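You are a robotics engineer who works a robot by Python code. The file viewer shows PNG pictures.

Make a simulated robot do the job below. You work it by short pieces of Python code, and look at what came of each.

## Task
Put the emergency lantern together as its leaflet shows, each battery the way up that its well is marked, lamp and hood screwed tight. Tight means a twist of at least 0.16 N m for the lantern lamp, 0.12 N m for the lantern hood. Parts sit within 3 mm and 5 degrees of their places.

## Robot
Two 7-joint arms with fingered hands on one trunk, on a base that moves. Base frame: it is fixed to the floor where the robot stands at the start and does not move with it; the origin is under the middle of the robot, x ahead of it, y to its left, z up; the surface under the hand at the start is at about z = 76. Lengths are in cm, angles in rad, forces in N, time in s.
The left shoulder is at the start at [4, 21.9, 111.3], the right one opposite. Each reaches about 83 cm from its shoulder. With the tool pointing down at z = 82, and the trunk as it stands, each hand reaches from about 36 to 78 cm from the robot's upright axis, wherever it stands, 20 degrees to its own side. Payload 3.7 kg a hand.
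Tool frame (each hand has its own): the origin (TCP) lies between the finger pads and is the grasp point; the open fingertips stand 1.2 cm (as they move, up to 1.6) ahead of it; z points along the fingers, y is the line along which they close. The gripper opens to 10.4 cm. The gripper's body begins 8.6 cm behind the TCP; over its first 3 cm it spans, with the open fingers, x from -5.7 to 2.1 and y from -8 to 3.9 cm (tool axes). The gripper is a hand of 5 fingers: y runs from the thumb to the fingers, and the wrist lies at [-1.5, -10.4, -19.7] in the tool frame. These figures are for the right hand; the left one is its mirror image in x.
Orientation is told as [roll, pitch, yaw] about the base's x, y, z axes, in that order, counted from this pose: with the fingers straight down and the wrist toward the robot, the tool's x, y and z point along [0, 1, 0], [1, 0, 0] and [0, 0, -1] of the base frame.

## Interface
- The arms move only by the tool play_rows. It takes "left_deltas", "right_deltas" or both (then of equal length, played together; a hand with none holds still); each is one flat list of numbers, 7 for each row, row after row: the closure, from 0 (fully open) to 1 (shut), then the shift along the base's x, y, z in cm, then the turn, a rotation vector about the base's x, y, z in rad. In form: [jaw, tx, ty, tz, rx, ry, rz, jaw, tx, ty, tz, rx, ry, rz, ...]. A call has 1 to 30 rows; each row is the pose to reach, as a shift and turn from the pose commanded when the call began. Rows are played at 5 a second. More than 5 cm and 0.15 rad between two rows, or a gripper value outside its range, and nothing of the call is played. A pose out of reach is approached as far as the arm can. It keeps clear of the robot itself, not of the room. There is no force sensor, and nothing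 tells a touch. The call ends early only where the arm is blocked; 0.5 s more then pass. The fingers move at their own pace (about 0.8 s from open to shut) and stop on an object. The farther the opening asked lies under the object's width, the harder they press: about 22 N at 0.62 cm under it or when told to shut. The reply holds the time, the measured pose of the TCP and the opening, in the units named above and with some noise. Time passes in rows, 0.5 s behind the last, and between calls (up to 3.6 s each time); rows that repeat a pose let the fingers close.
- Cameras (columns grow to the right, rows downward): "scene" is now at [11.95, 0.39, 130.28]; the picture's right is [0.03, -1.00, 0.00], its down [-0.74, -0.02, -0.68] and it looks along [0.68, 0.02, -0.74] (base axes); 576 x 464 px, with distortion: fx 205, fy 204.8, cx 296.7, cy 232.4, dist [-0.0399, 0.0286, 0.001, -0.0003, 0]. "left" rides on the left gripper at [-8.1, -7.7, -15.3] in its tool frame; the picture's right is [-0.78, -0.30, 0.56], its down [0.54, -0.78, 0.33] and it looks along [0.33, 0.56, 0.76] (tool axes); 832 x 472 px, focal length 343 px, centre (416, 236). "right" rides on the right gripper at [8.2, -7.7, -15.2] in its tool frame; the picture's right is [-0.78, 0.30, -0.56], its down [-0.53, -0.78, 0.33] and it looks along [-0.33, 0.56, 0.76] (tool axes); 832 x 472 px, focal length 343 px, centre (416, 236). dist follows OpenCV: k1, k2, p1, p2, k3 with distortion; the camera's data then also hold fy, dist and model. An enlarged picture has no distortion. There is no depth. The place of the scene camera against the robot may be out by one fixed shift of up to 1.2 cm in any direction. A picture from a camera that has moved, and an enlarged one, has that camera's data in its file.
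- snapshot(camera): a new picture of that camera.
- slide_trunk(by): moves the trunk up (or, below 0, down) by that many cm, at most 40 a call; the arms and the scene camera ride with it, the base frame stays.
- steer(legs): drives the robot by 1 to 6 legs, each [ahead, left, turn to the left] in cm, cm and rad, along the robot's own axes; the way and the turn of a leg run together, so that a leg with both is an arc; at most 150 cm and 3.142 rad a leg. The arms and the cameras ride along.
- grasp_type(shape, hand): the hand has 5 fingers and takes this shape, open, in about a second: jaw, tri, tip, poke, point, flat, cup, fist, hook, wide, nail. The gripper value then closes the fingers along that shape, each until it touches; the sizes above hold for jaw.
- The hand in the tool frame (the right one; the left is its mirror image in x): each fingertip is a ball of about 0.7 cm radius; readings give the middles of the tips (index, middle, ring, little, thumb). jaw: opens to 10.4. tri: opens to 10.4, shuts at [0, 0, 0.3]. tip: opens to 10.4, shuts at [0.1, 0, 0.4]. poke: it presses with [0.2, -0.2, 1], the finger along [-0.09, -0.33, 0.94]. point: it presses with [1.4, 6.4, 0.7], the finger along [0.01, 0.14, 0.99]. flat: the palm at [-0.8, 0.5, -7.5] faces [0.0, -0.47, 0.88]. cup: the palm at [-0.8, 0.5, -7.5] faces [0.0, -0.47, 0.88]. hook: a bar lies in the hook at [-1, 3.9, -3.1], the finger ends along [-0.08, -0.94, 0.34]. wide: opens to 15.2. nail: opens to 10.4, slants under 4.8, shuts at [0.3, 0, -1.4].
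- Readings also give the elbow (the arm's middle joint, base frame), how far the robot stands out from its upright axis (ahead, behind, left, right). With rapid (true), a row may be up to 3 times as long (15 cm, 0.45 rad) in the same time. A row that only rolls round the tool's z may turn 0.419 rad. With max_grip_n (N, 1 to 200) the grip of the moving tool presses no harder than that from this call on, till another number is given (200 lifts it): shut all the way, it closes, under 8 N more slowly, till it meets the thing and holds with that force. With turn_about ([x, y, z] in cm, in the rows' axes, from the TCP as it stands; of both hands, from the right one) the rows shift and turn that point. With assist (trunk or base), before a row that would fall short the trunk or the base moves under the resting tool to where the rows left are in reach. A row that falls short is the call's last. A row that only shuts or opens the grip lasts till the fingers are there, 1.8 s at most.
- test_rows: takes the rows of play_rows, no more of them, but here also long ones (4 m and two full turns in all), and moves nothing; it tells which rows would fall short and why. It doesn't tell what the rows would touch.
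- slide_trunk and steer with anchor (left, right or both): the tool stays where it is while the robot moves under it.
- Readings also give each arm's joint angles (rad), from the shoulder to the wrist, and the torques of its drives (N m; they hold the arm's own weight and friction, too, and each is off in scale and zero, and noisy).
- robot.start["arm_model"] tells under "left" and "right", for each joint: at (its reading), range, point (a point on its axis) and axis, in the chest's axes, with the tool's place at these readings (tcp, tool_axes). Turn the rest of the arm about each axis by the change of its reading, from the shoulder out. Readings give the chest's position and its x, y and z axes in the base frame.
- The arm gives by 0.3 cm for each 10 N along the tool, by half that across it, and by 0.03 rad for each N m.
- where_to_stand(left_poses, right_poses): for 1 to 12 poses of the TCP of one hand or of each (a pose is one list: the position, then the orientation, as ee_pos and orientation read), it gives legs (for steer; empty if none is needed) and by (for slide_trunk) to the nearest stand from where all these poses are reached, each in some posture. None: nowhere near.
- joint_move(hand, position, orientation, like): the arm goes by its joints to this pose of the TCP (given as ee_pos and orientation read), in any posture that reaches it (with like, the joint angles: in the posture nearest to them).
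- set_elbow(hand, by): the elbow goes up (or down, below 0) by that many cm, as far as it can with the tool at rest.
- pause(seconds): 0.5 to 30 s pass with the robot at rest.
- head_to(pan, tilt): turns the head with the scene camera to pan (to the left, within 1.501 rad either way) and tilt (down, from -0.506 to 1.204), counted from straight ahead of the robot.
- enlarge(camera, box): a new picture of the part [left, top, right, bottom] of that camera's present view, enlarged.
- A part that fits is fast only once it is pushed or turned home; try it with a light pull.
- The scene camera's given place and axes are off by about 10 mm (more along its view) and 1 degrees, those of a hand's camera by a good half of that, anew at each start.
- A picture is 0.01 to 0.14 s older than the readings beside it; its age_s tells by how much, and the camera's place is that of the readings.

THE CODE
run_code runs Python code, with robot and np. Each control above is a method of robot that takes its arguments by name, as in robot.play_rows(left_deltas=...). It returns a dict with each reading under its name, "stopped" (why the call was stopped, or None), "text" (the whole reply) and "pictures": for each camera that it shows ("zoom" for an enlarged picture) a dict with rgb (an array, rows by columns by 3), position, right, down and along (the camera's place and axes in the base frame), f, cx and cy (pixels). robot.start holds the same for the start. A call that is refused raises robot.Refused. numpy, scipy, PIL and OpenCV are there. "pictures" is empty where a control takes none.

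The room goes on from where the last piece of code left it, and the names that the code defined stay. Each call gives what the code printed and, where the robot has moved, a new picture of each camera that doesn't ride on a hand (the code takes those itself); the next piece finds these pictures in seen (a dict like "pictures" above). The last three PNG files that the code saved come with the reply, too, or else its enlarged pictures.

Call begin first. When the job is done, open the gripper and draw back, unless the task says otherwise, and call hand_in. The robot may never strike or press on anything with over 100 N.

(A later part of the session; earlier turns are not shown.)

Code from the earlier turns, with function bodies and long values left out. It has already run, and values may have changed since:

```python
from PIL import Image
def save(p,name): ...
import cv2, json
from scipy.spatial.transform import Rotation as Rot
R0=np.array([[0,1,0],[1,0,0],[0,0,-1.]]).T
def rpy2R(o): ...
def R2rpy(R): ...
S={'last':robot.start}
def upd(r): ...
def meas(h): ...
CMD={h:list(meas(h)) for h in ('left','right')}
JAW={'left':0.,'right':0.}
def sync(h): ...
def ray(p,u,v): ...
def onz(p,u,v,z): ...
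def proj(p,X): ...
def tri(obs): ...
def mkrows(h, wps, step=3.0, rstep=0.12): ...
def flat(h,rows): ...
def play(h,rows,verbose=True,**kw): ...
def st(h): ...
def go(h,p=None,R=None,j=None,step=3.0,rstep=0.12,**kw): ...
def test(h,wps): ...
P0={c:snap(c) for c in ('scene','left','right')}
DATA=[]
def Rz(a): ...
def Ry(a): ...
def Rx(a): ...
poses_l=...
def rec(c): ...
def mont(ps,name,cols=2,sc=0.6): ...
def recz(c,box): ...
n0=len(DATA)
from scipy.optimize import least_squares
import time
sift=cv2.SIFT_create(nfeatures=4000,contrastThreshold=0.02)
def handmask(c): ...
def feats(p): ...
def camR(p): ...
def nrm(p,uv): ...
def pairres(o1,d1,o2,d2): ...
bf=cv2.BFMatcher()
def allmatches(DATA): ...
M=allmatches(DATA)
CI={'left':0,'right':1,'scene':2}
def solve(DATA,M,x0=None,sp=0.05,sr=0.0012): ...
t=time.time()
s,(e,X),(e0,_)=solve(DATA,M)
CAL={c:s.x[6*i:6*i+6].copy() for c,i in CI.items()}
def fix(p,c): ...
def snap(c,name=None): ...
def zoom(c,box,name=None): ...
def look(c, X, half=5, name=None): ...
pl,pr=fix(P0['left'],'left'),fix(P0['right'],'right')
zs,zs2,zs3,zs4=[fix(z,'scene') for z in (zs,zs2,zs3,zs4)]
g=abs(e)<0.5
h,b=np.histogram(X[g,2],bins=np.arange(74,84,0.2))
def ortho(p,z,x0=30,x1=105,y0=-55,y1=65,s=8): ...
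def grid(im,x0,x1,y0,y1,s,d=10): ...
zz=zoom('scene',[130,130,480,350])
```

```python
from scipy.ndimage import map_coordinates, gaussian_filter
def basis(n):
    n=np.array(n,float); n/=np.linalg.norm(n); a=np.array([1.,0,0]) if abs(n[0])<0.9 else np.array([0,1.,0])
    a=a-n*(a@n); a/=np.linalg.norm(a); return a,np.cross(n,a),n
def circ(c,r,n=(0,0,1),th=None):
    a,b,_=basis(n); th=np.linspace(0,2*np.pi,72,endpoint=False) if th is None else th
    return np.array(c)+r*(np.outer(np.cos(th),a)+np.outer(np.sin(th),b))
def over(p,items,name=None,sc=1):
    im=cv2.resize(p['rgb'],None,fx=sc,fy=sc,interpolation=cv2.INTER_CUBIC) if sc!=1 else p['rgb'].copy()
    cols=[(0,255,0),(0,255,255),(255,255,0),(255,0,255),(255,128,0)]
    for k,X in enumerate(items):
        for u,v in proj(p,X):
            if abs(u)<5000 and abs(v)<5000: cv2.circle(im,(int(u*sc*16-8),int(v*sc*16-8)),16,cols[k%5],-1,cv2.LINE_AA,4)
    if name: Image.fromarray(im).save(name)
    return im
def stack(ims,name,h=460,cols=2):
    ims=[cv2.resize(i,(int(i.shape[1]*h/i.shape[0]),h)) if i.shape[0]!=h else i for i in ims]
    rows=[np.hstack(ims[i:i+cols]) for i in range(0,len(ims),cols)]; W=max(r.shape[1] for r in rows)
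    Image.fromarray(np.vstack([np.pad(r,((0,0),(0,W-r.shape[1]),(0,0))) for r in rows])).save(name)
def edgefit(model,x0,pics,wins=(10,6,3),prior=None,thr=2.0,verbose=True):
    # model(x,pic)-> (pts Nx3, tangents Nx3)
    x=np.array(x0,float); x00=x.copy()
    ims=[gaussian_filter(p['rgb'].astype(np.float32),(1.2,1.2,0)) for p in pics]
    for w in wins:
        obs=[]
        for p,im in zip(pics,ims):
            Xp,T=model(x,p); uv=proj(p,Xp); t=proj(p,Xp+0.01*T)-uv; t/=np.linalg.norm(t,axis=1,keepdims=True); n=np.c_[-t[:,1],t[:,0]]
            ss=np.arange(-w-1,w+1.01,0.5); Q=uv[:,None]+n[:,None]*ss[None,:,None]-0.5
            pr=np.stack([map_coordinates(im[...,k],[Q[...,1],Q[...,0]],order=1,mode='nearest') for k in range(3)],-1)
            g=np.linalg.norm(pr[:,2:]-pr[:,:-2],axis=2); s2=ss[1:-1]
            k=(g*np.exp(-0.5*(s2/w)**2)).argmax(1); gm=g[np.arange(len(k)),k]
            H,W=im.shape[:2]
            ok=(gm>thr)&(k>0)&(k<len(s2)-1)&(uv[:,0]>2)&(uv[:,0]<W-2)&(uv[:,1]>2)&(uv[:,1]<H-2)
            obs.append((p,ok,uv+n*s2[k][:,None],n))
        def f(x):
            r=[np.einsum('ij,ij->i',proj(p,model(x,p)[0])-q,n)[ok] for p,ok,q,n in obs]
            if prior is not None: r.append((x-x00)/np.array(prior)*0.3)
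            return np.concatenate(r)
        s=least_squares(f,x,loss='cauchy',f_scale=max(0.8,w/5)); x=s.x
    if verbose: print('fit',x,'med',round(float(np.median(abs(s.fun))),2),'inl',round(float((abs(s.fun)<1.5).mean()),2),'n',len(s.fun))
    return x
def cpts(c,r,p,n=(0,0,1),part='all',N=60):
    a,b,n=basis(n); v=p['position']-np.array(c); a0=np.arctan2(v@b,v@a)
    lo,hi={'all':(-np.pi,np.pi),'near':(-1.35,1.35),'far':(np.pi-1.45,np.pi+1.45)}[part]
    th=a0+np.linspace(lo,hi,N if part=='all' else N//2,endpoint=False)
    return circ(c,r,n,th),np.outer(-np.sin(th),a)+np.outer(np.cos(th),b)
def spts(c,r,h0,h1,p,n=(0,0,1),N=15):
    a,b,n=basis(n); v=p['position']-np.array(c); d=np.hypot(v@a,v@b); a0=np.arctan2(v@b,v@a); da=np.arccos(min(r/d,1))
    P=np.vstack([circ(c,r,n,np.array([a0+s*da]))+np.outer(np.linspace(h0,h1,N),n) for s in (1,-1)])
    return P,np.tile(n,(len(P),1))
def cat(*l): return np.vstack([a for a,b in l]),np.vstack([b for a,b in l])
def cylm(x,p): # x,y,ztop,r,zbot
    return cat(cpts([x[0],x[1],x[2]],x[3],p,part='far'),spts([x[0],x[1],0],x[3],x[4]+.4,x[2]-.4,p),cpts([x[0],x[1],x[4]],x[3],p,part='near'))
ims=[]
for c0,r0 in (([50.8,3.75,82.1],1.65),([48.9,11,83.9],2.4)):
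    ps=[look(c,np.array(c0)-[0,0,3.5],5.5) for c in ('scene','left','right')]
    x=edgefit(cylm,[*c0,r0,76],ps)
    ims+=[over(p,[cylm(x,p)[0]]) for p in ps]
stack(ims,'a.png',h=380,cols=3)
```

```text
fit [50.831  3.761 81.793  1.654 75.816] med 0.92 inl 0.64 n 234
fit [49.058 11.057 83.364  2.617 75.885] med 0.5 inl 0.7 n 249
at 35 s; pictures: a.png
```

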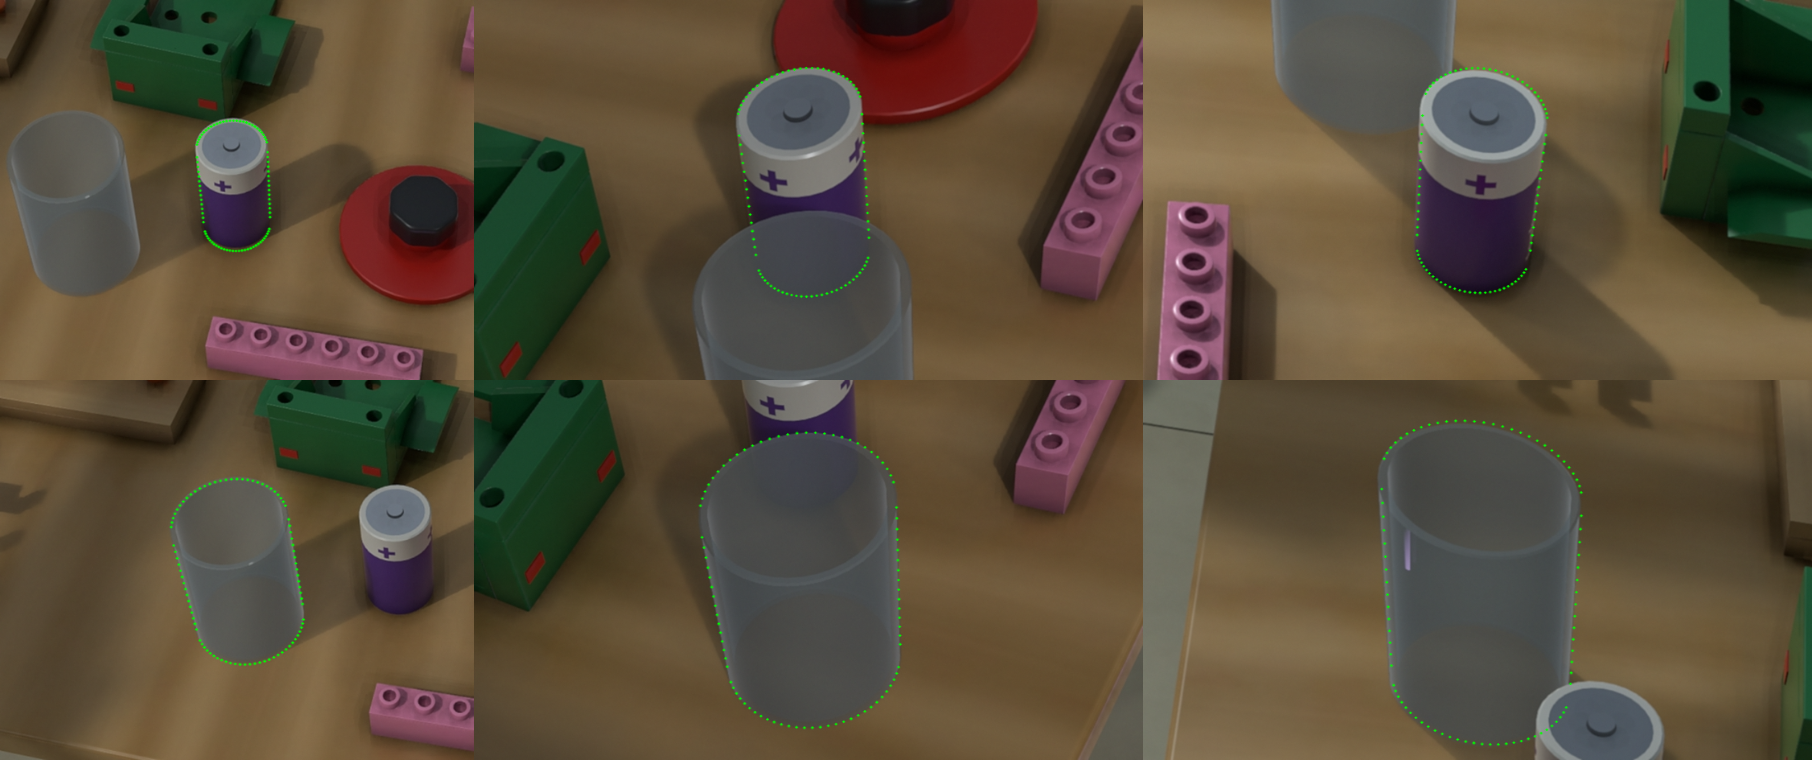

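```python
ZT=75.85
def down(yaw): return Rz(yaw)@R0
def shape(h,s):
    r=upd(robot.grasp_type(shape=s,hand=h)); JAW[h]=0.; print(r[h+'_fingertips']); return r
def tips(h):
    p,R=meas(h); return p+np.array(S['last'][h+'_fingertips'])@R.T
def goc(h,p=None,R=None,j=None,tol=0.05,**kw):
    # go, then trim the small steady error
    p=CMD[h][0].copy() if p is None else np.array(p,float)
    r=go(h,p,R,j,verbose=False,**kw)
    if not r['stopped']:
        e=p-meas(h)[0]
        if tol<np.linalg.norm(e)<0.6: r=go(h,CMD[h][0]+e,verbose=False)
    print(h,'at',meas(h)[0],'want',p,'rerr',Rot.from_matrix(meas(h)[1]@CMD[h][1].T).as_rotvec(),'w',S['last'][h+'_gripper_width'])
    return r
shape('right','tri')
G=np.array([49.06,11.06,83.36]); Rg=down(0.3)
go('right',[49,5,98],Rg)
goc('right',G+Rg@[0.15,0,0]+[0,0,4],Rg,0.15)
print(S['last']['right_fingertips'])
a=snap('right','a.png'); b=look('left',G,8,'b.png')
```

```text
[[0.88, 5.78, 0.27], [-0.91, 5.94, 0.35], [-2.61, -0.72, -5.03], [-3.72, -0.87, -5.55], [0.02, -5.85, 0.18]]
right t 38.4 pos [48.98  4.88 98.12] err [-0.02 -0.12  0.12] rerr [ 0.001 -0.002  0.002] w 10.19
right at [48.95 11.22 87.24] want [49.016 11.203 87.36 ] rerr [ 0.003 -0.001  0.004] w 8.92
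[[0.91, 5.12, 0.36], [-0.97, 5.09, 0.45], [-2.44, -0.7, -5.52], [-3.64, -0.83, -6.27], [0.04, -5.2, 0.31]]
at 41 s; pictures: scene, a.png, b.png
```

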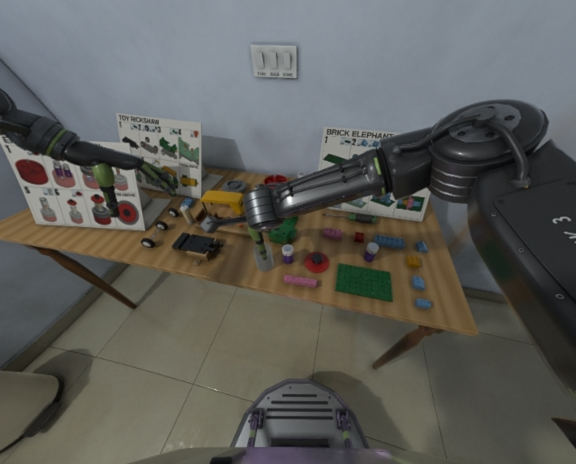

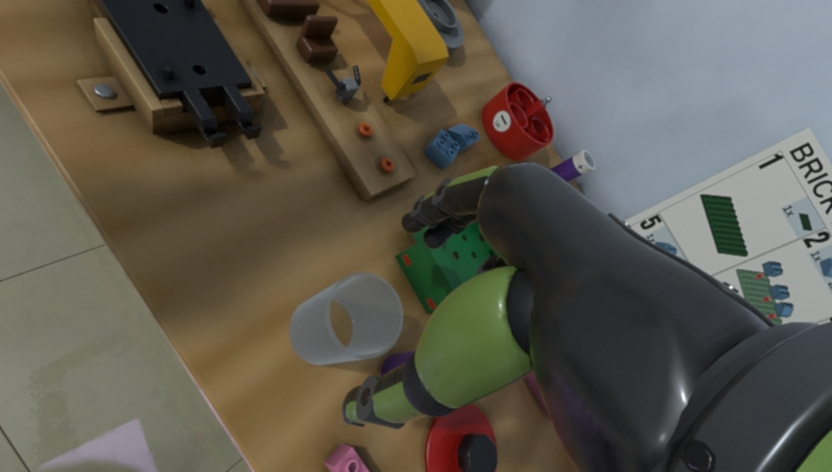

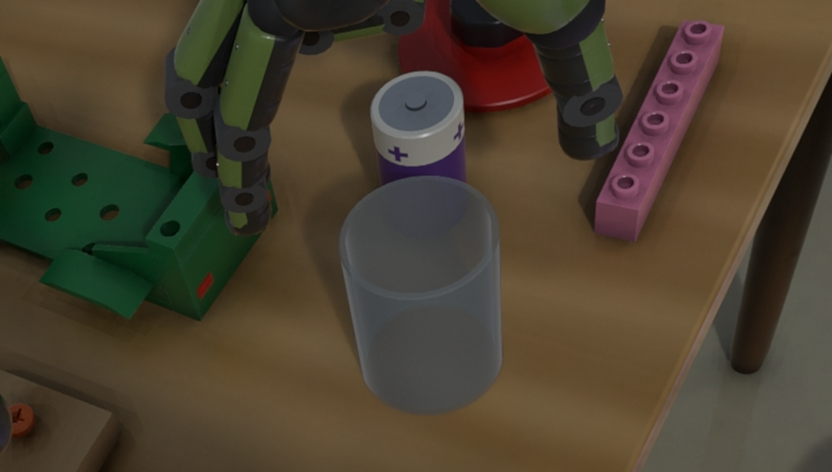

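```python
def tipcircs(h,p):
    return [circ(t,0.7,p['position']-t,np.linspace(0,6.28,24)) for t in tips(h)[[0,1,4]]]
im0=over(b,tipcircs('right',b)); im1=over(a,tipcircs('right',a))
goc('right',[G[0],G[1],82.0],step=2)
go('right',j=1,max_grip_n=8); upd(robot.pause(seconds=0.5)); st('right'); print(S['last']['right_fingertips'])
b=look('left',G,6); a=look('right',G,6)
stack([im0,im1,over(b,tipcircs('right',b)),over(a,tipcircs('right',a))],'a.png')
```

```text
right at [49.16 11.05 82.16] want [49.06 11.06 82.  ] rerr [ 0.002 -0.002  0.004] w 8.92
right t 44.9 pos [49.15 11.05 82.17] err [-0.1  -0.02  0.09] rerr [ 0.    -0.001  0.005] w 4.58
right t 45.4 pos [49.14 11.05 82.15] err [-0.11 -0.02  0.07] rerr [ 0.    -0.001  0.005] w 4.41
[[0.79, 2.67, 0.41], [-0.93, 2.5, 0.4], [-2.39, -0.66, -6.06], [-3.59, -0.7, -6.61], [0.1, -3.49, 0.25]]
at 45 s; pictures: scene, a.png
```

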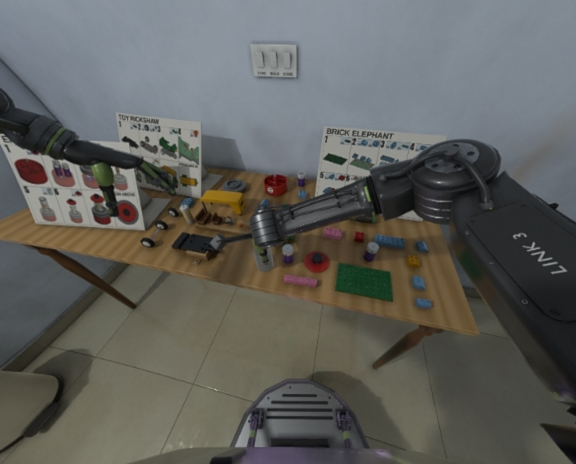

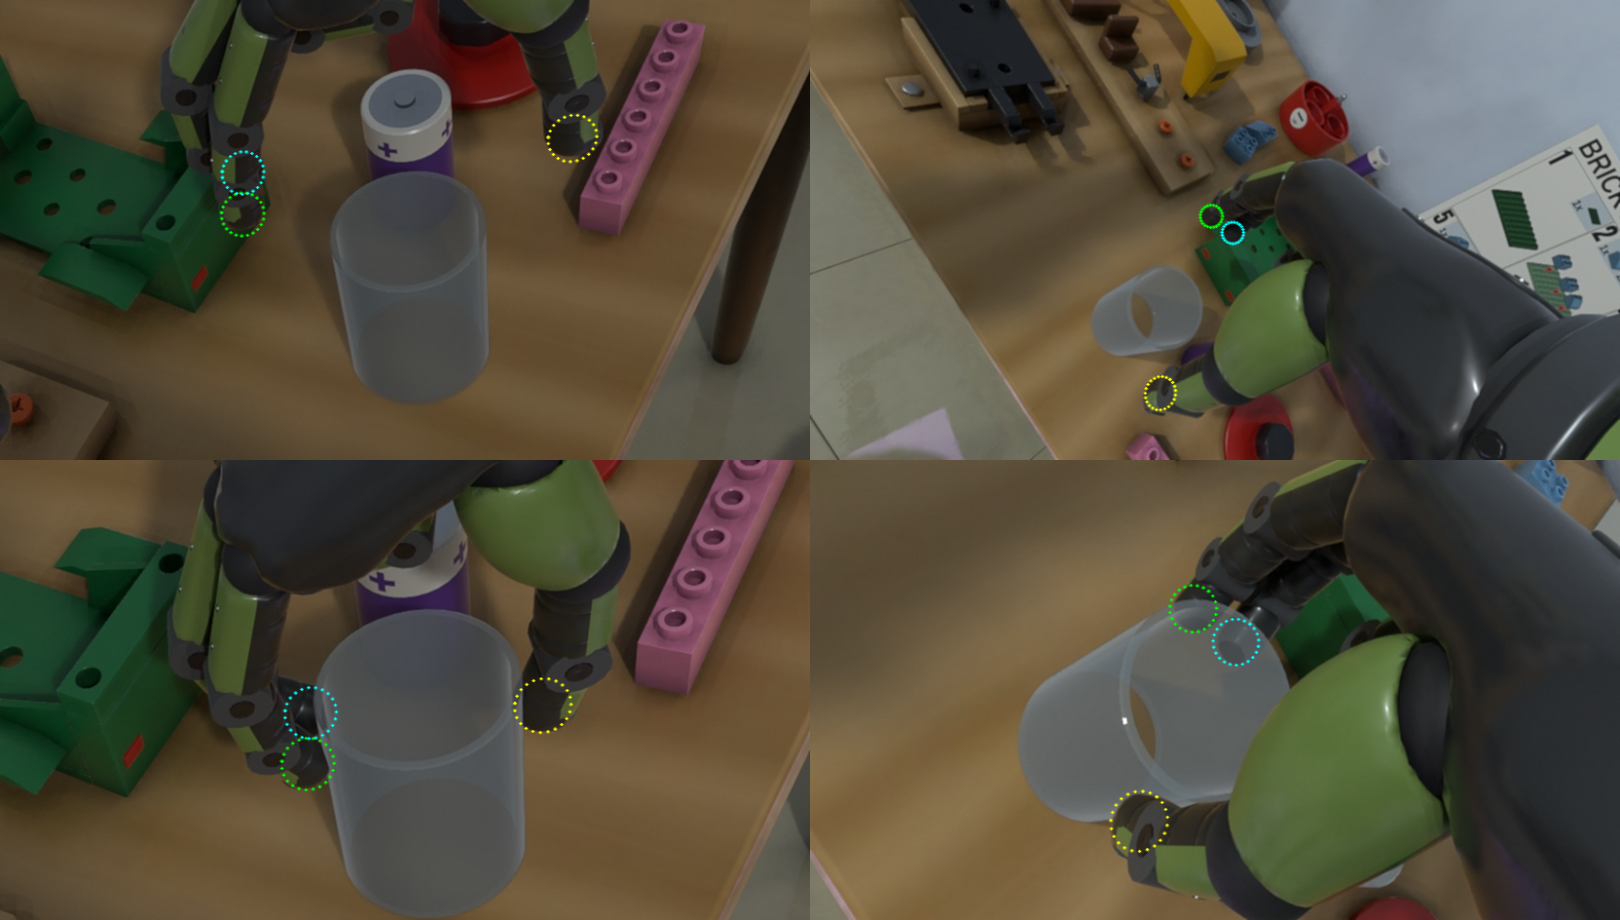

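```python
go('right',CMD['right'][0]+[0,0,2],step=1)
go('right',CMD['right'][0]+[0,0,7])
def tiltn(a,b): return np.array([a,b,1.])/np.linalg.norm([a,b,1.])
def heldcyl(r,L,top=True):
    def m(x,p): # bottom centre xyz, tilt a,b
        n=tiltn(x[3],x[4]); c=np.array(x[:3])
        l=[spts(c,r,0.3,L-2.0,p,n),cpts(c,r,p,n,'near')]
        if top: l.append(cpts(c+n*L,r,p,n,'all',40))
        return cat(*l)
    return m
p,R=meas('right'); c0=p+R@[0,-0.35,6.3]
ps=[look(c,c0+[0,0,3.5],6) for c in ('scene','left','right')]
m=heldcyl(2.6,7.5); x=edgefit(m,[*c0,0,0],ps,wins=(16,10,5,3))
print('in tool',R.T@(x[:3]-p))
stack([over(q,[m(x,q)[0]]) for q in ps],'a.png',h=380,cols=3)
```

```text
right t 46.3 pos [49.11 10.94 84.19] err [-0.14 -0.13  0.11] rerr [ 0.    -0.001  0.005] w 4.43
right t 47.4 pos [49.1  10.87 91.25] err [-0.15 -0.2   0.17] rerr [ 0.    -0.001  0.005] w 3.38
fit [48.766 11.113 85.031  0.011 -0.054] med 1.03 inl 0.66 n 65
in tool [ 0.332 -0.252  6.218]
at 49 s; pictures: scene, a.png
```

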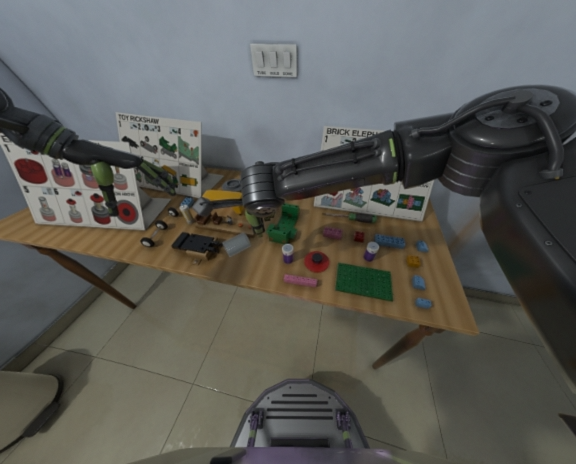

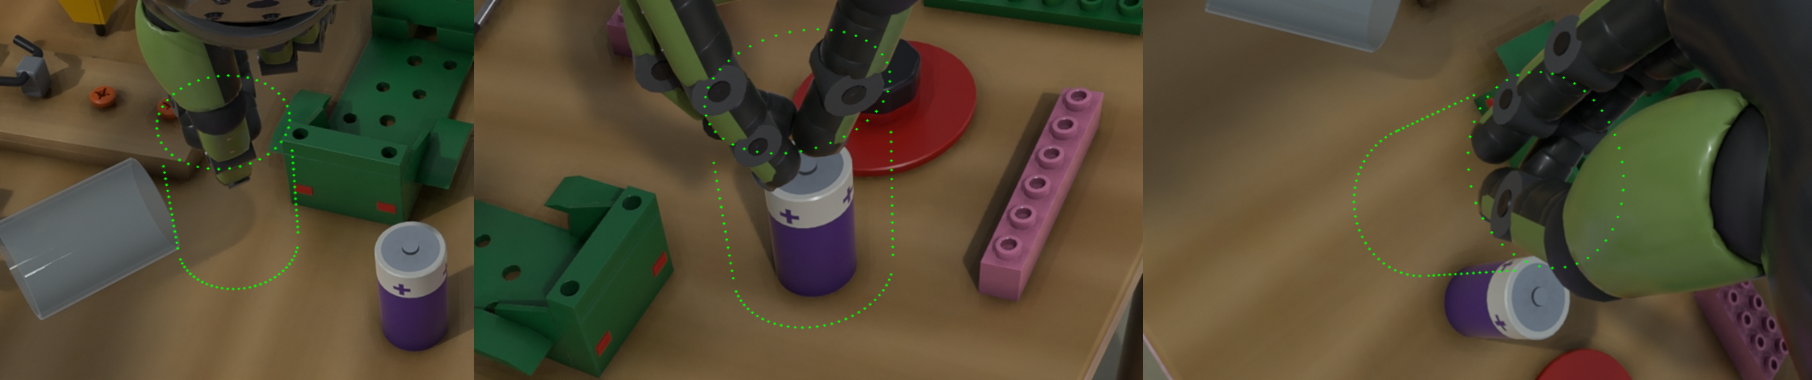

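```python
x=edgefit(m,[49.0,11.06,75.85,0,0],[a,b],wins=(20,12,6,3))
ims=[over(q,[m(x,q)[0]]) for q in (a,b)]
go('right',j=0)
ps=[look(c,[53,20,78],10) for c in ('scene','left','right')]
stack(ims+[q['rgb'] for q in ps],'a.png',h=420,cols=2)
```

```text
fit [48.744 11.029 76.037  0.002  0.011] med 0.49 inl 0.96 n 178
right t 53.9 pos [49.11 10.89 91.21] err [-0.14 -0.18  0.13] rerr [ 0.    -0.001  0.005] w 9.62
at 58 s; pictures: scene, a.png
```

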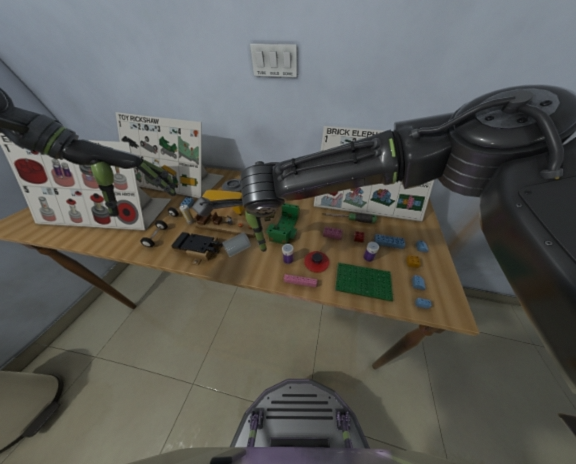

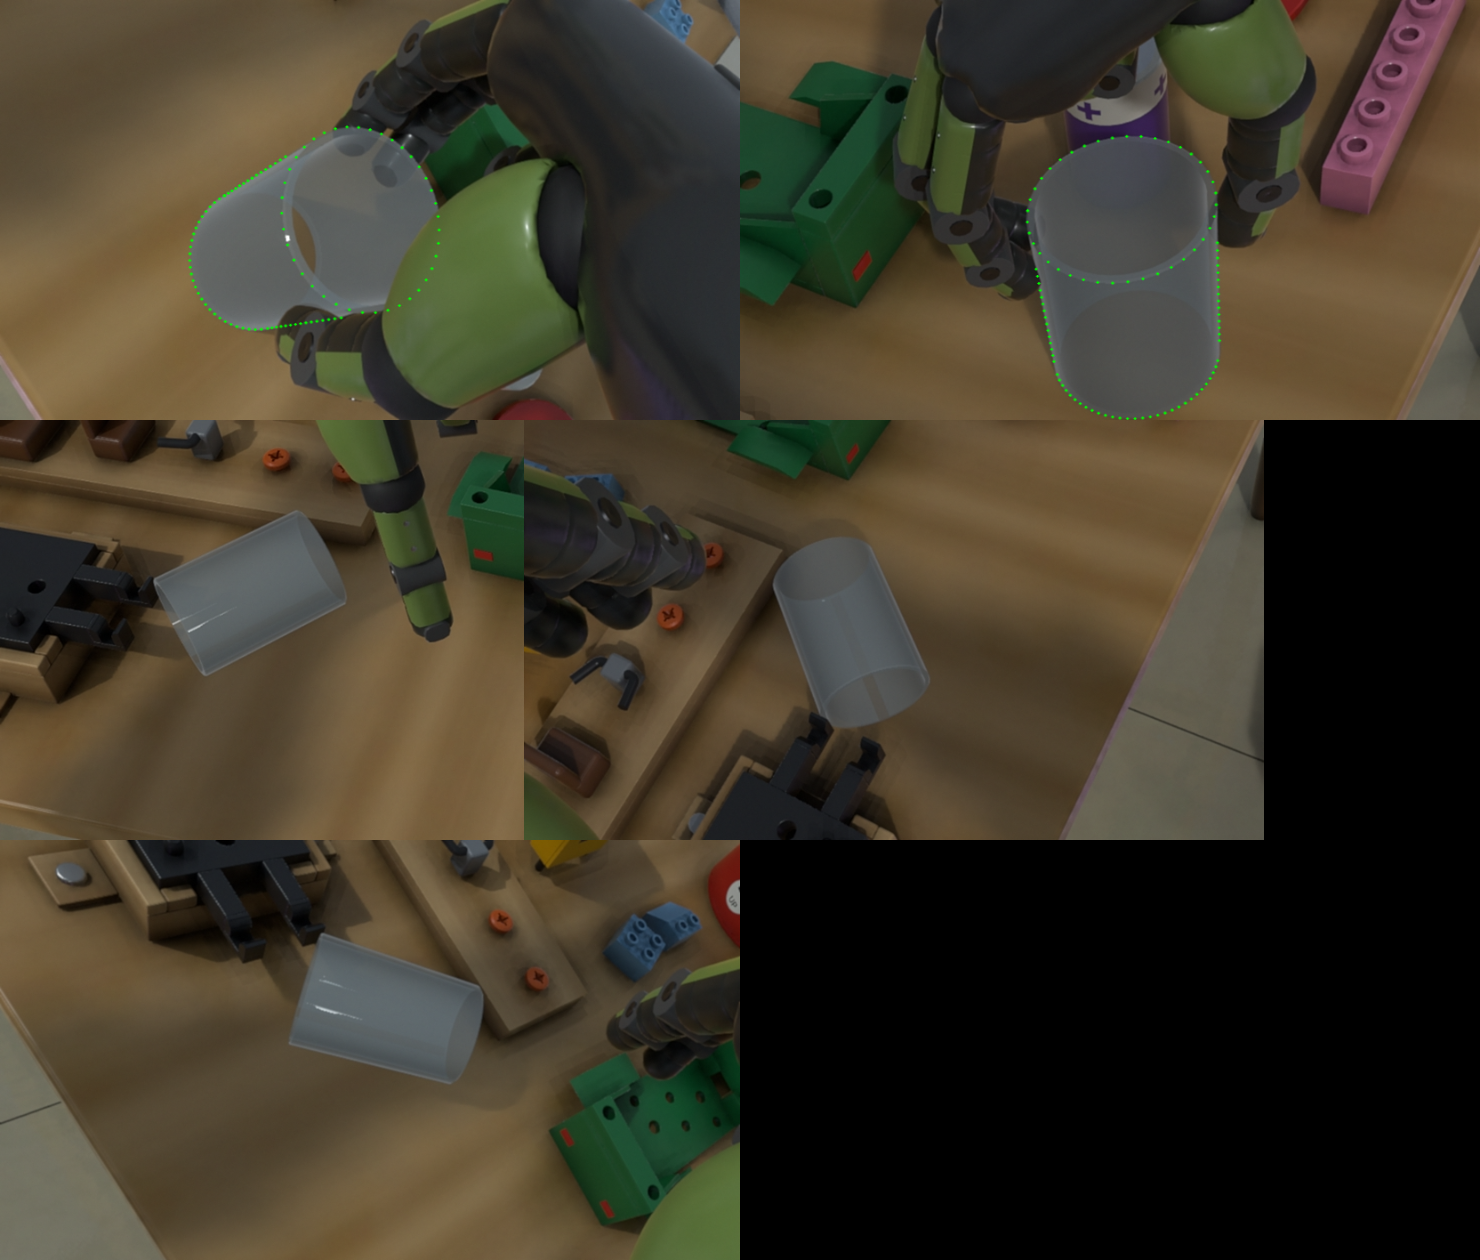

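```python
def lying(x,p,r=2.6,L=7.5): # centre x,y,z, azimuth
    n=np.array([np.cos(x[3]),np.sin(x[3]),0]); c=np.array(x[:3])
    return cat(spts(c,r,-L/2+.3,L/2-.3,p,n),cpts(c+n*L/2,r,p,n,'all',40),cpts(c-n*L/2,r,p,n,'all',40))
k=460/420
A,_=tri([(ps[0],181*461/420,(626-420)*461/420),(ps[1],(873-524)*472/420,(696-420)*472/420),(ps[2],306*472/420,(990-840)*472/420)])
B,_=tri([(ps[0],320*461/420,(560-420)*461/420),(ps[1],(824-524)*472/420,(569-420)*472/420),(ps[2],466*472/420,(1035-840)*472/420)])
print(A,B,np.linalg.norm(A-B))
ps=[look(c,(A+B)/2,5) for c in ('scene','left','right')]
xl=edgefit(lying,[*(A+B)/2,np.arctan2(*(A-B)[[1,0]])],ps)
stack([over(q,[lying(xl,q)[0]]) for q in ps],'a.png',h=380,cols=3)
stack([a['rgb'],b['rgb'],ps[1]['rgb'],ps[2]['rgb']],'b.png',h=472)
```

```text
[52.636 23.73  78.738] [57.023 17.772 78.729] 7.399106528912961
fit [54.843 20.825 78.684  2.209] med 1.26 inl 0.56 n 294
at 64 s; pictures: a.png, b.png
```

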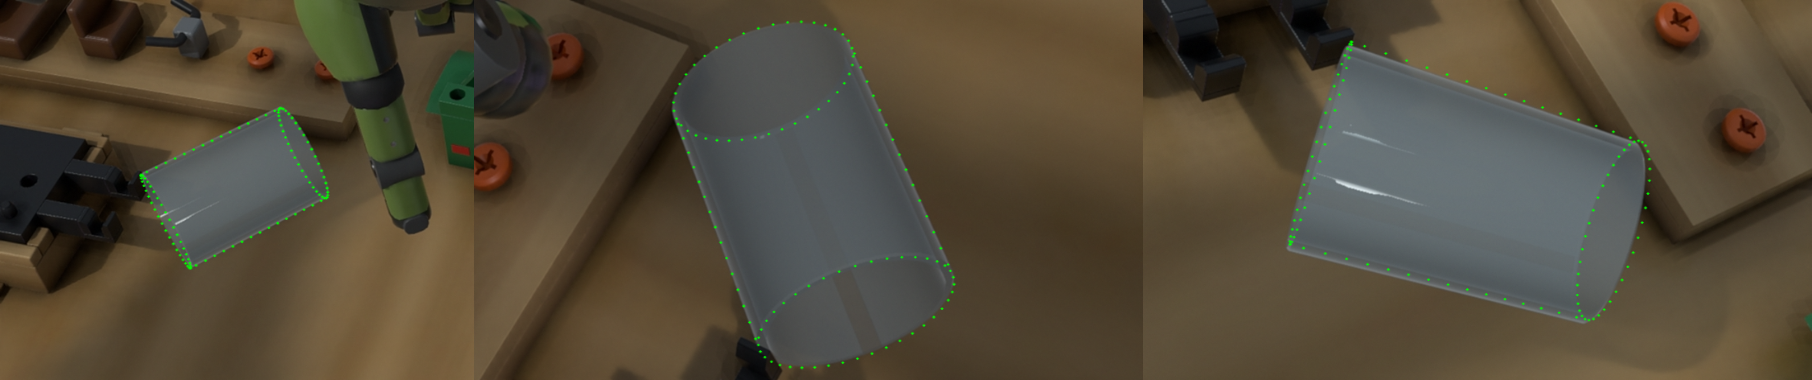

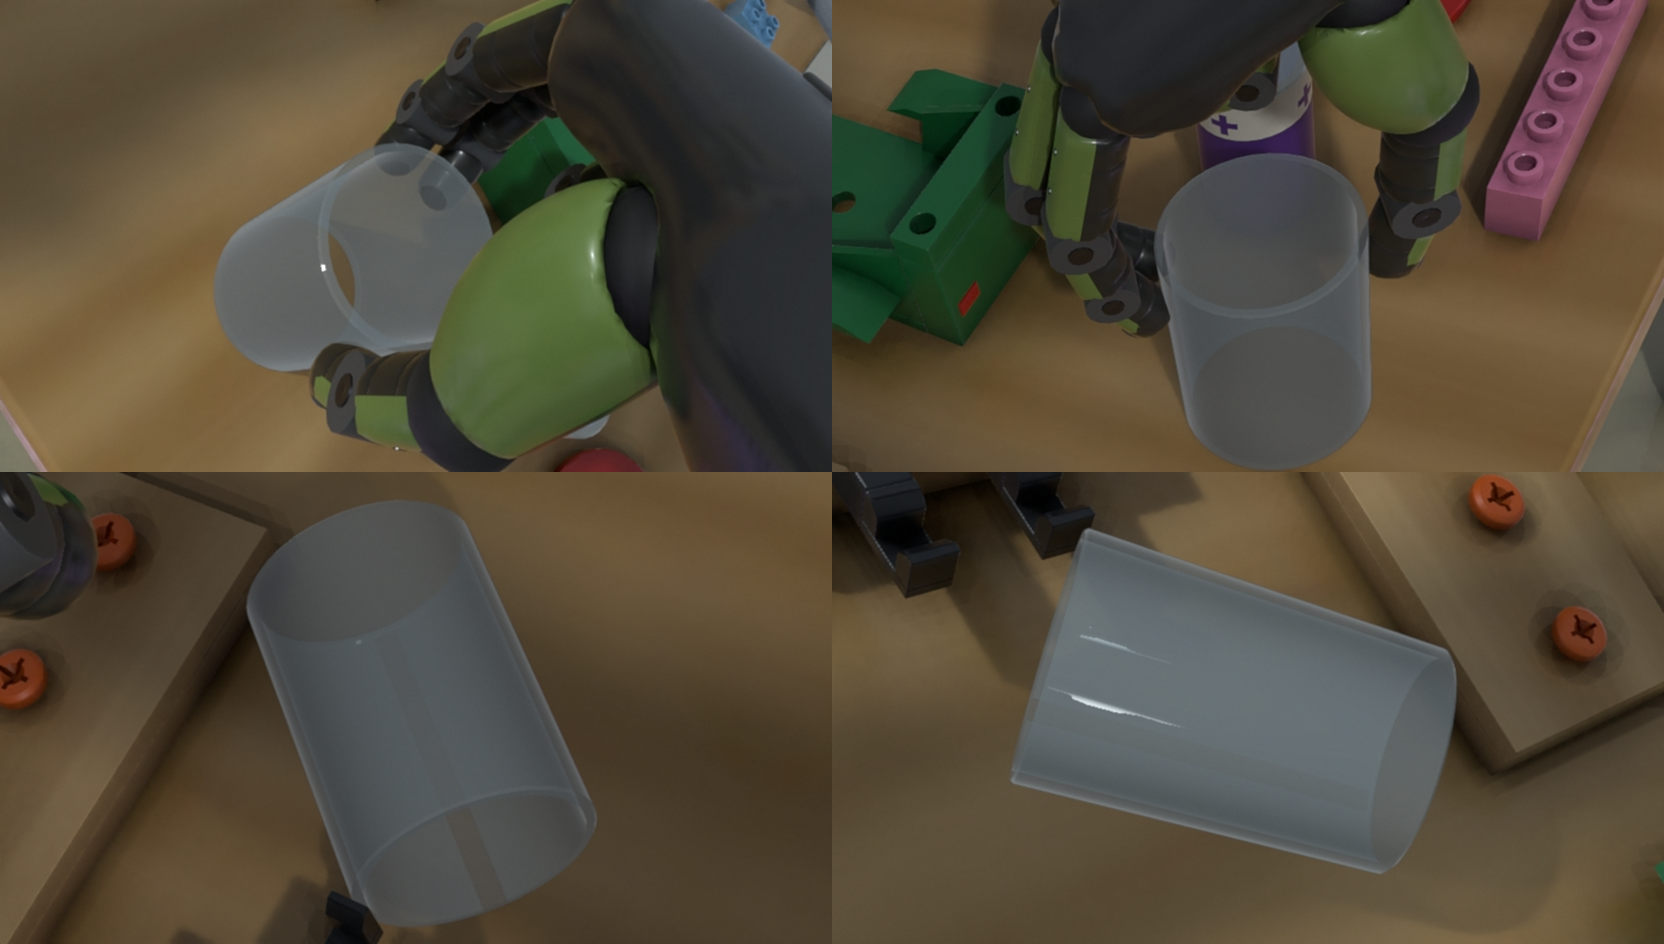

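```python
for j in (0.3,0.4,0.5,0.55,0.6,0.7,0.8,0.9,0.3):
    r=go('right',j=j,verbose=False); r=upd(robot.pause(seconds=0.5))
    print(j,r['right_gripper_width'],np.array(r['right_fingertips'])[[0,1,4]].tolist())
print(r['text'])
```

```text
0.3 7.15 [[0.86, 4.37, 0.36], [-0.91, 4.43, 0.46], [0.01, -4.39, 0.34]]
0.4 6.13 [[0.92, 3.77, 0.39], [-0.95, 3.8, 0.46], [0.05, -3.96, 0.31]]
0.5 5.14 [[0.82, 3.2, 0.46], [-0.97, 3.38, 0.36], [-0.05, -3.4, 0.28]]
0.55 4.7 [[0.9, 3.07, 0.42], [-0.86, 3.14, 0.41], [-0.11, -3.28, 0.27]]
0.6 4.19 [[0.92, 2.82, 0.33], [-0.89, 2.83, 0.39], [-0.06, -2.79, 0.27]]
0.7 3.29 [[0.96, 2.24, 0.39], [-0.88, 2.31, 0.46], [-0.03, -2.31, 0.34]]
0.8 2.14 [[0.93, 1.79, 0.44], [-0.9, 1.78, 0.33], [0.01, -1.93, 0.34]]
0.9 0.93 [[0.92, 1.32, 0.41], [-0.91, 1.2, 0.42], [-0.03, -1.26, 0.27]]
0.3 7.3 [[0.92, 4.47, 0.4], [-0.91, 4.34, 0.44], [0.11, -4.41, 0.25]]
time: 78.5
left_ee_pos: [47.96, 35.07, 102.07]
left_orientation: [-0.296, -0.001, -0.899]
left_gripper_width: 10.37
left_shape: jaw
left_fingertips: [[-0.61, 5.85, 0.29], [1.13, 5.97, 0.41], [2.84, 5.97, 0.01], [4.37, 5.67, -1.87], [0.02, -5.9, 0.14]]
left_joint angles: [1.431, 1.127, -1.066, 1.328, 2.03, -1.564, -0.532]
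left_joint torques: [13.5, 1.11, 8.66, 1.68, 1.01, 0.61, 0.06]
left_elbow: [19.18, 49.89, 111.11]
right_ee_pos: [49.11, 10.89, 91.21]
right_orientation: [0.0, -0.001, 0.305]
right_gripper_width: 7.3
right_shape: tri
right_fingertips: [[0.92, 4.47, 0.4], [-0.91, 4.34, 0.44], [-2.51, -0.73, -5.56], [-3.72, -0.9, -6.21], [0.11, -4.41, 0.25]]
right_joint angles: [1.843, 0.045, -1.913, 1.614, 1.155, -1.068, 1.461]
right_joint torques: [14.91, 1.59, 5.59, -1.67, -0.58, 0.1, -0.05]
right_elbow: [34.62, -21.71, 119.98]
trunk travel left (down, up): [-36.1, 11.0]
robot x, y, heading: [0.02, 0.13, -0.002]
stands out: [56.5, 36.9, 56.8, 27.9]
chest position: [0.33, 0.34, 112.04]
chest axes: [[1.0, 0.0, -0.0022], [0.0, 1.0, -0.0023], [0.0022, 0.0023, 1.0]]
head pan, tilt: [0.026, 0.827]
at 78 s; pictures: scene
```

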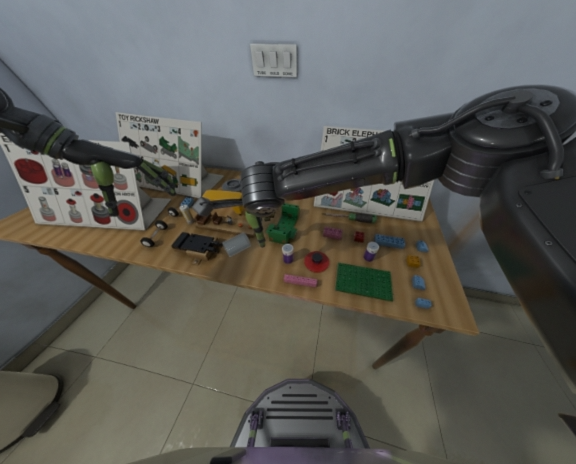

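```python
ps=[look(c,[56,24,78.5],6) for c in ('scene','left','right')]
xl=edgefit(lying,xl,ps)
stack([q['rgb'] for q in ps],'a.png',h=472,cols=2)
print([q['rgb'].shape for q in ps])
Ad=np.array([np.cos(xl[3]),np.sin(xl[3]),0]); UP=np.array([0,0,1.])
def frame(z,x):
    z=np.array(z,float); z/=np.linalg.norm(z); x=np.array(x,float); x=x-z*(x@z); x/=np.linalg.norm(x); return np.array([x,np.cross(z,x),z]).T
tl=np.radians(25)
Rg=frame(-np.cos(tl)*UP-np.sin(tl)*Ad,Ad)
def side(az,tl,h='right'): return frame([np.cos(az)*np.cos(tl),np.sin(az)*np.cos(tl),-np.sin(tl)],UP if h=='right' else -UP)
for az in (-0.1,0.2,0.5):
    print(az,test('right',[(np.array([54,21,90.]),Rg,.3),(np.array([54,21,78.8]),Rg,.3),(np.array([54,21,90.]),Rg,.3),(np.array([54.5,-12.3,92]),side(az,tl),.3),(np.array([54.5,-12.3,81]),side(az,tl),.3)]))
```

```text
fit [54.805 20.812 78.801  2.197] med 1.16 inl 0.62 n 270
[(461, 576, 3), (472, 832, 3), (472, 832, 3)]
-0.1 right hand would fall short: row 2, 3 (row 2: joint 2 at its end (1 is at the shoulder); short by 6.8 cm and 0.0 rad; another posture of the arm reaches the last pose; with assist the robot looks for a place from which the rows are in reach)
right fingertips at the last pose, as now bent (base frame): [[54.7, -16.9, 81.8], [54.0, -16.7, 80.1], [48.5, -11.1, 81.2], [47.3, -10.9, 80.4], [55.1, -8.1, 81.0]]
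0.2 right hand would fall short: row 2, 3 (row 2: joint 2 at its end (1 is at the shoulder); short by 6.8 cm and 0.0 rad; another posture of the arm reaches the last pose; with assist the robot looks for a place from which the rows are in reach)
right fingertips at the last pose, as now bent (base frame): [[56.0, -16.6, 81.8], [55.2, -16.6, 80.1], [48.3, -12.9, 81.2], [47.2, -13.1, 80.4], [53.8, -8.1, 81.0]]
0.5 right hand would fall short: row 2, 3 (row 2: joint 2 at its end (1 is at the shoulder); short by 6.8 cm and 0.0 rad; another posture of the arm reaches the last pose; with assist the robot looks for a place from which the rows are in reach)
right fingertips at the last pose, as now bent (base frame): [[57.2, -15.9, 81.8], [56.5, -16.2, 80.1], [48.8, -14.7, 81.2], [47.7, -15.2, 80.4], [52.5, -8.4, 81.0]]
at 78 s; pictures: scene, a.png
```

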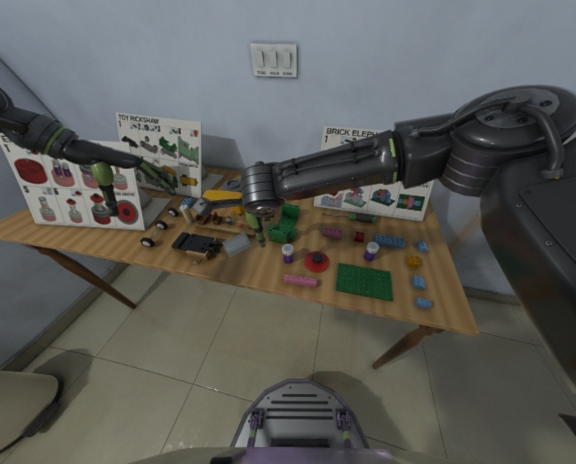

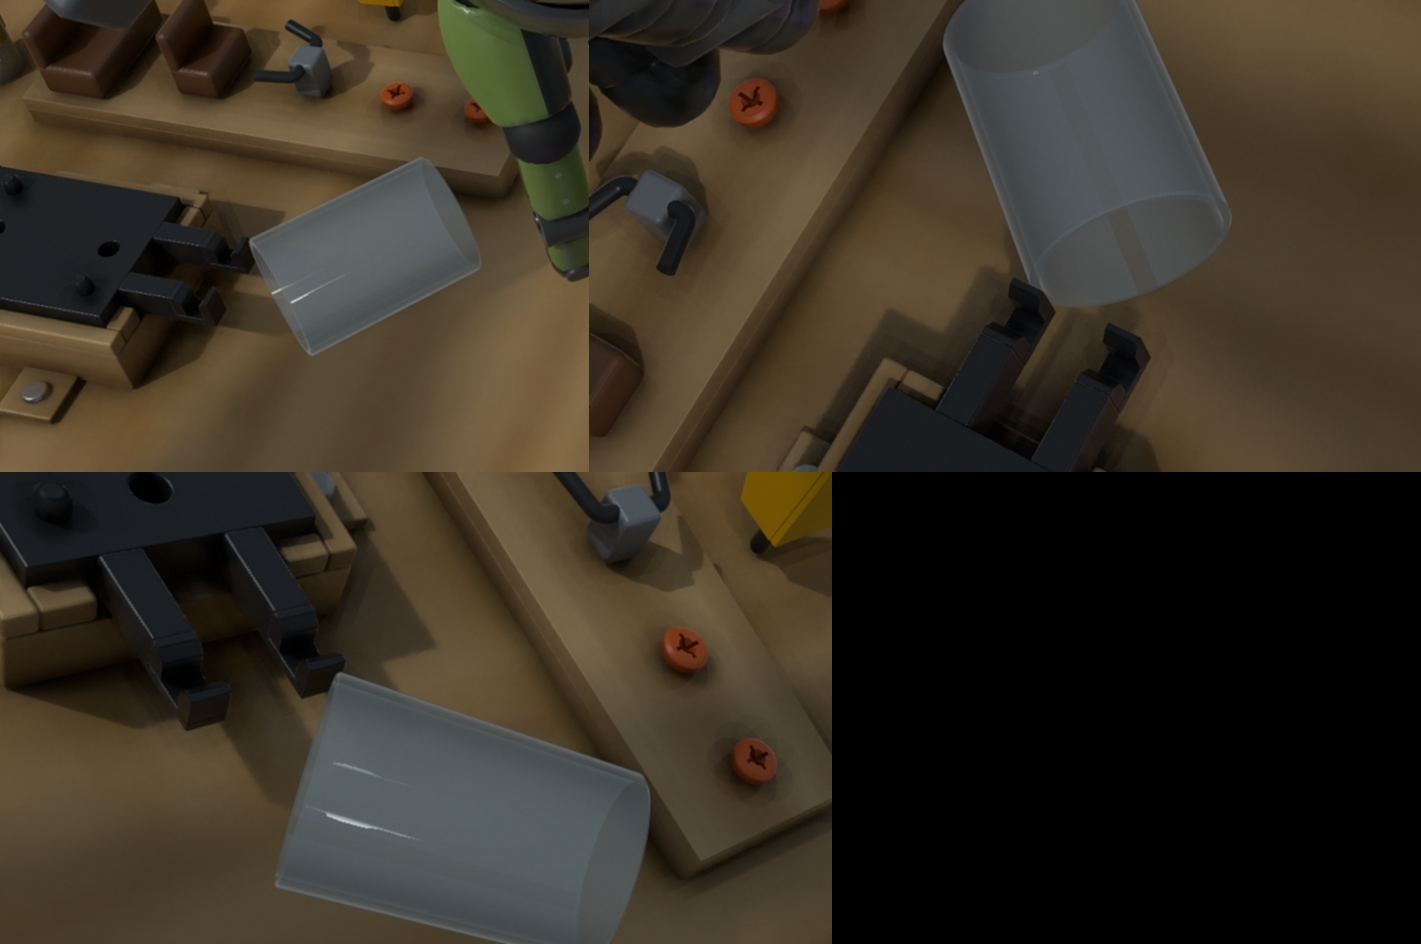

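```python
def rawpic(c,box=None):
    p=robot.snapshot(camera=c)['pictures'][c] if box is None else robot.enlarge(camera=c,box=box)['pictures']['zoom']
    p['cam']=c; feats(p); return p
new=[rawpic('right'),rawpic('left'),rawpic('scene',[140,160,280,272]),rawpic('scene',[270,200,410,312])]
DATA+=new
M=allmatches(DATA); print(len(M))
s,(e,X),(e0,_)=solve(DATA,M,sp=0.12,sr=0.003)
print(s.x[:18].reshape(3,6)); print(np.median(abs(e)),(abs(e)<1).mean())
for i,(p,d) in enumerate(zip(DATA,s.x[18:].reshape(-1,6))):
    R=camR(p); print(i,p['cam'],((M[:,0]==i)|(M[:,1]==i)).sum(),R@d[:3],R@d[3:]*1000)
print(tri([(ps[0],243*461/472,240*461/472),(ps[1],1027-589,288),(ps[2],321,662-472)]))
print(tri([(ps[0],212*461/472,292*461/472),(ps[1],1121-589,332),(ps[2],207,692-472)]))
print(onz(ps[2],690,870-472,ZT),onz(ps[2],440,480-472,ZT))
```

```text
11538
[[ 0.222 -0.462  0.172 -0.004 -0.    -0.004]
 [ 0.747 -0.002  0.459  0.001  0.008 -0.001]
 [ 0.214  0.485  0.623  0.011  0.004  0.02 ]]
0.1680104206993921 0.8689547581903276
0 right 1461 [-0.058 -0.046 -0.077] [-0.327 -1.843 -0.592]
1 right 1031 [ 0.036  0.035 -0.023] [-1.601  2.394 -0.36 ]
2 right 808 [-0.059  0.072  0.059] [-1.142 -1.561 -0.185]
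3 right 895 [-0.074 -0.039  0.003] [1.806 0.601 0.061]
4 right 1898 [ 0.012 -0.028 -0.002] [-1.036  0.847  0.739]
5 right 711 [ 0.065 -0.068 -0.025] [ 0.279  2.716 -0.237]
6 right 1530 [0.034 0.049 0.038] [ 1.451 -1.16   1.681]
7 scene 453 [-0.022  0.007 -0.088] [ 1.05  -0.342 -0.634]
8 scene 723 [-0.041 -0.002  0.058] [-0.325  0.069  0.45 ]
9 scene 1249 [ 0.035 -0.026  0.091] [-0.954  0.97   1.149]
10 scene 71 [0.026 0.03  0.006] [ 0.41  -0.238 -1.056]
11 scene 349 [ 0.     0.003 -0.054] [ 0.298 -0.355 -0.306]
12 left 916 [-0.034 -0.01  -0.027] [ 1.562 -0.746 -0.569]
13 left 637 [ 0.009  0.035 -0.058] [-0.578 -0.247 -0.207]
14 left 1607 [0.031 0.005 0.042] [0.898 1.285 0.604]
15 left 1571 [-0.013 -0.067 -0.009] [-1.424  0.64  -0.035]
16 left 812 [ 0.009 -0.038  0.045] [ 1.428 -0.05  -0.205]
17 left 1012 [-0.004 -0.062 -0.1  ] [-0.225 -0.967  1.051]
18 left 643 [-0.02  -0.04   0.082] [0.201 1.402 0.79 ]
19 left 893 [-0.002  0.097  0.   ] [ 0.067  0.302 -0.835]
20 right 1526 [-0.069  0.054  0.023] [-0.642  0.491  0.376]
21 right 1421 [ 0.118 -0.006 -0.023] [-0.08  -2.093 -0.596]
22 left 514 [0.017 0.06  0.071] [-0.893  0.094 -0.743]
23 scene 231 [-0.035 -0.012 -0.038] [ 0.413 -0.154 -0.482]
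24 scene 114 [ 0.038 -0.007  0.008] [-0.472 -0.358  0.178]
(array([54.49 , 25.589, 79.807]), [0.24, 0.06, 0.25])
(array([51.917, 26.126, 79.799]), [0.19, 0.07, 0.22])
[60.671 16.515 75.85 ] [63.442 30.213 75.85 ]
at 78 s; pictures: 159_zoom.png, 160_zoom.png
```

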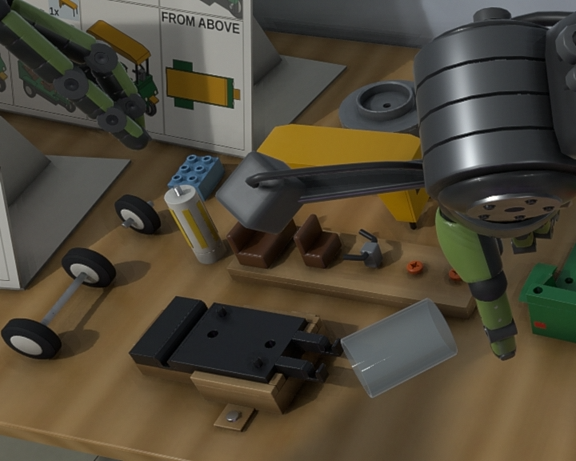

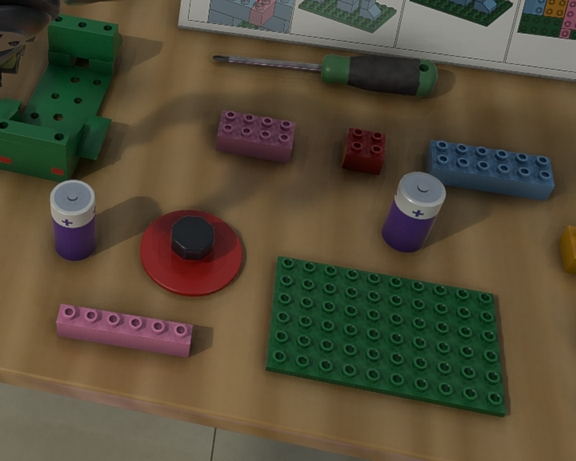

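```python
CAL={c:s.x[6*i:6*i+6].copy() for c,i in CI.items()}
# refined map pictures
MAPP=[]
for p,d in zip(DATA,s.x[18:].reshape(-1,6)):
    d=d+CAL[p['cam']]; R=Rot.from_matrix(camR(p)).as_matrix(); q=dict(p)
    q['position']=p['position']+R@d[:3]; q['right'],q['down'],q['along']=(R@Rot.from_rotvec(d[3:]).as_matrix()).T; MAPP.append(q)
def build_map():
    from collections import defaultdict
    par={}
    def fnd(a):
        while par.setdefault(a,a)!=a: par[a]=par[par[a]]; a=par[a]
        return a
    for m_,ee in zip(M,e):
        if abs(ee)<0.6:
            a=(int(m_[0]),round(m_[2],6),round(m_[3],6)); b=(int(m_[1]),round(m_[5],6),round(m_[6],6)); par[fnd(a)]=fnd(b)
    G_=defaultdict(list)
    for a in list(par): G_[fnd(a)].append(a)
    PX=[];PD=[]
    for g in G_.values():
        if len({a[0] for a in g})<3: continue
        obs=[(MAPP[i],x*MAPP[i]['f']+MAPP[i]['cx'],y*MAPP[i]['f']+MAPP[i]['cy']) for i,x,y in g]
        Xp,res=tri(obs)
        if max(res)>0.15: continue
        for q,u,v in obs:
            k=np.argmin(np.linalg.norm(q['kp']-[u,v],axis=1)); PX.append(Xp); PD.append(q['de'][k])
    return np.array(PX),np.array(PD,np.float32)
PX,PD=build_map(); print(PX.shape)
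def localize(p,gate=25,verbose=True):
    feats(p); mm=bf.knnMatch(p['de'],PD,k=8); ia=[];ib=[]
    for l in mm:
        o=[n for n in l if np.linalg.norm(PX[n.trainIdx]-PX[l[0].trainIdx])>0.3]
        if not o or l[0].distance<0.8*o[0].distance: ia.append(l[0].queryIdx); ib.append(l[0].trainIdx)
    uv=p['kp'][ia]; Xw=PX[ib]; ok=np.linalg.norm(proj(p,Xw)-uv,axis=1)<gate*p['f']/343; uv,Xw=uv[ok],Xw[ok]
    def mk(x):
        q=dict(p); q['position']=p['position']+x[:3]; q['right'],q['down'],q['along']=(Rot.from_rotvec(x[3:]).as_matrix()@camR(p)).T; return q
    f=lambda x,w: np.r_[(proj(mk(x),Xw)-uv).ravel(),x/[w,w,w,w/40,w/40,w/40]*0.4]
    x=least_squares(f,np.zeros(6),args=(1,),loss='soft_l1').x; s_=least_squares(f,x,args=(0.5,),loss='cauchy',f_scale=0.5)
    if verbose: print(p['cam'],'n',len(uv),'inl',int((np.linalg.norm(s_.fun[:-6].reshape(-1,2),axis=1)<1).sum()),'dpos',s_.x[:3],'drot mrad',s_.x[3:]*1000)
    return mk(s_.x)
def syncall():
    for h in CMD: sync(h)
go('right',CMD['right'][0]+[0,-8,4])
r=upd(robot.steer(legs=[[0,16,0]])); syncall(); print(r['stopped'],r['robot x, y, heading'],r['left_ee_pos'],r['right_ee_pos'])
for c in ('left','right'): localize(snap(c))
q=localize(zoom('scene',[200,150,440,330]))
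```

```text
(3928, 3)
right t 79.5 pos [49.11  2.82 95.11] err [-0.14 -0.25  0.03] rerr [ 0.003 -0.001  0.005] w 7.3
None [0.19, 15.65, 0.001] [47.78, 51.27, 101.82] [49.13, 19.1, 95.29]
left n 64 inl 45 dpos [ 0.184 -0.454  0.227] drot mrad [3.371 2.556 0.082]
right n 101 inl 75 dpos [-0.105 -0.248 -0.105] drot mrad [ 1.489 -1.07  -0.721]
scene n 120 inl 89 dpos [-0.065  0.004 -0.115] drot mrad [-0.922 -2.191 -1.731]
at 81 s; pictures: scene, 165_zoom.png
```

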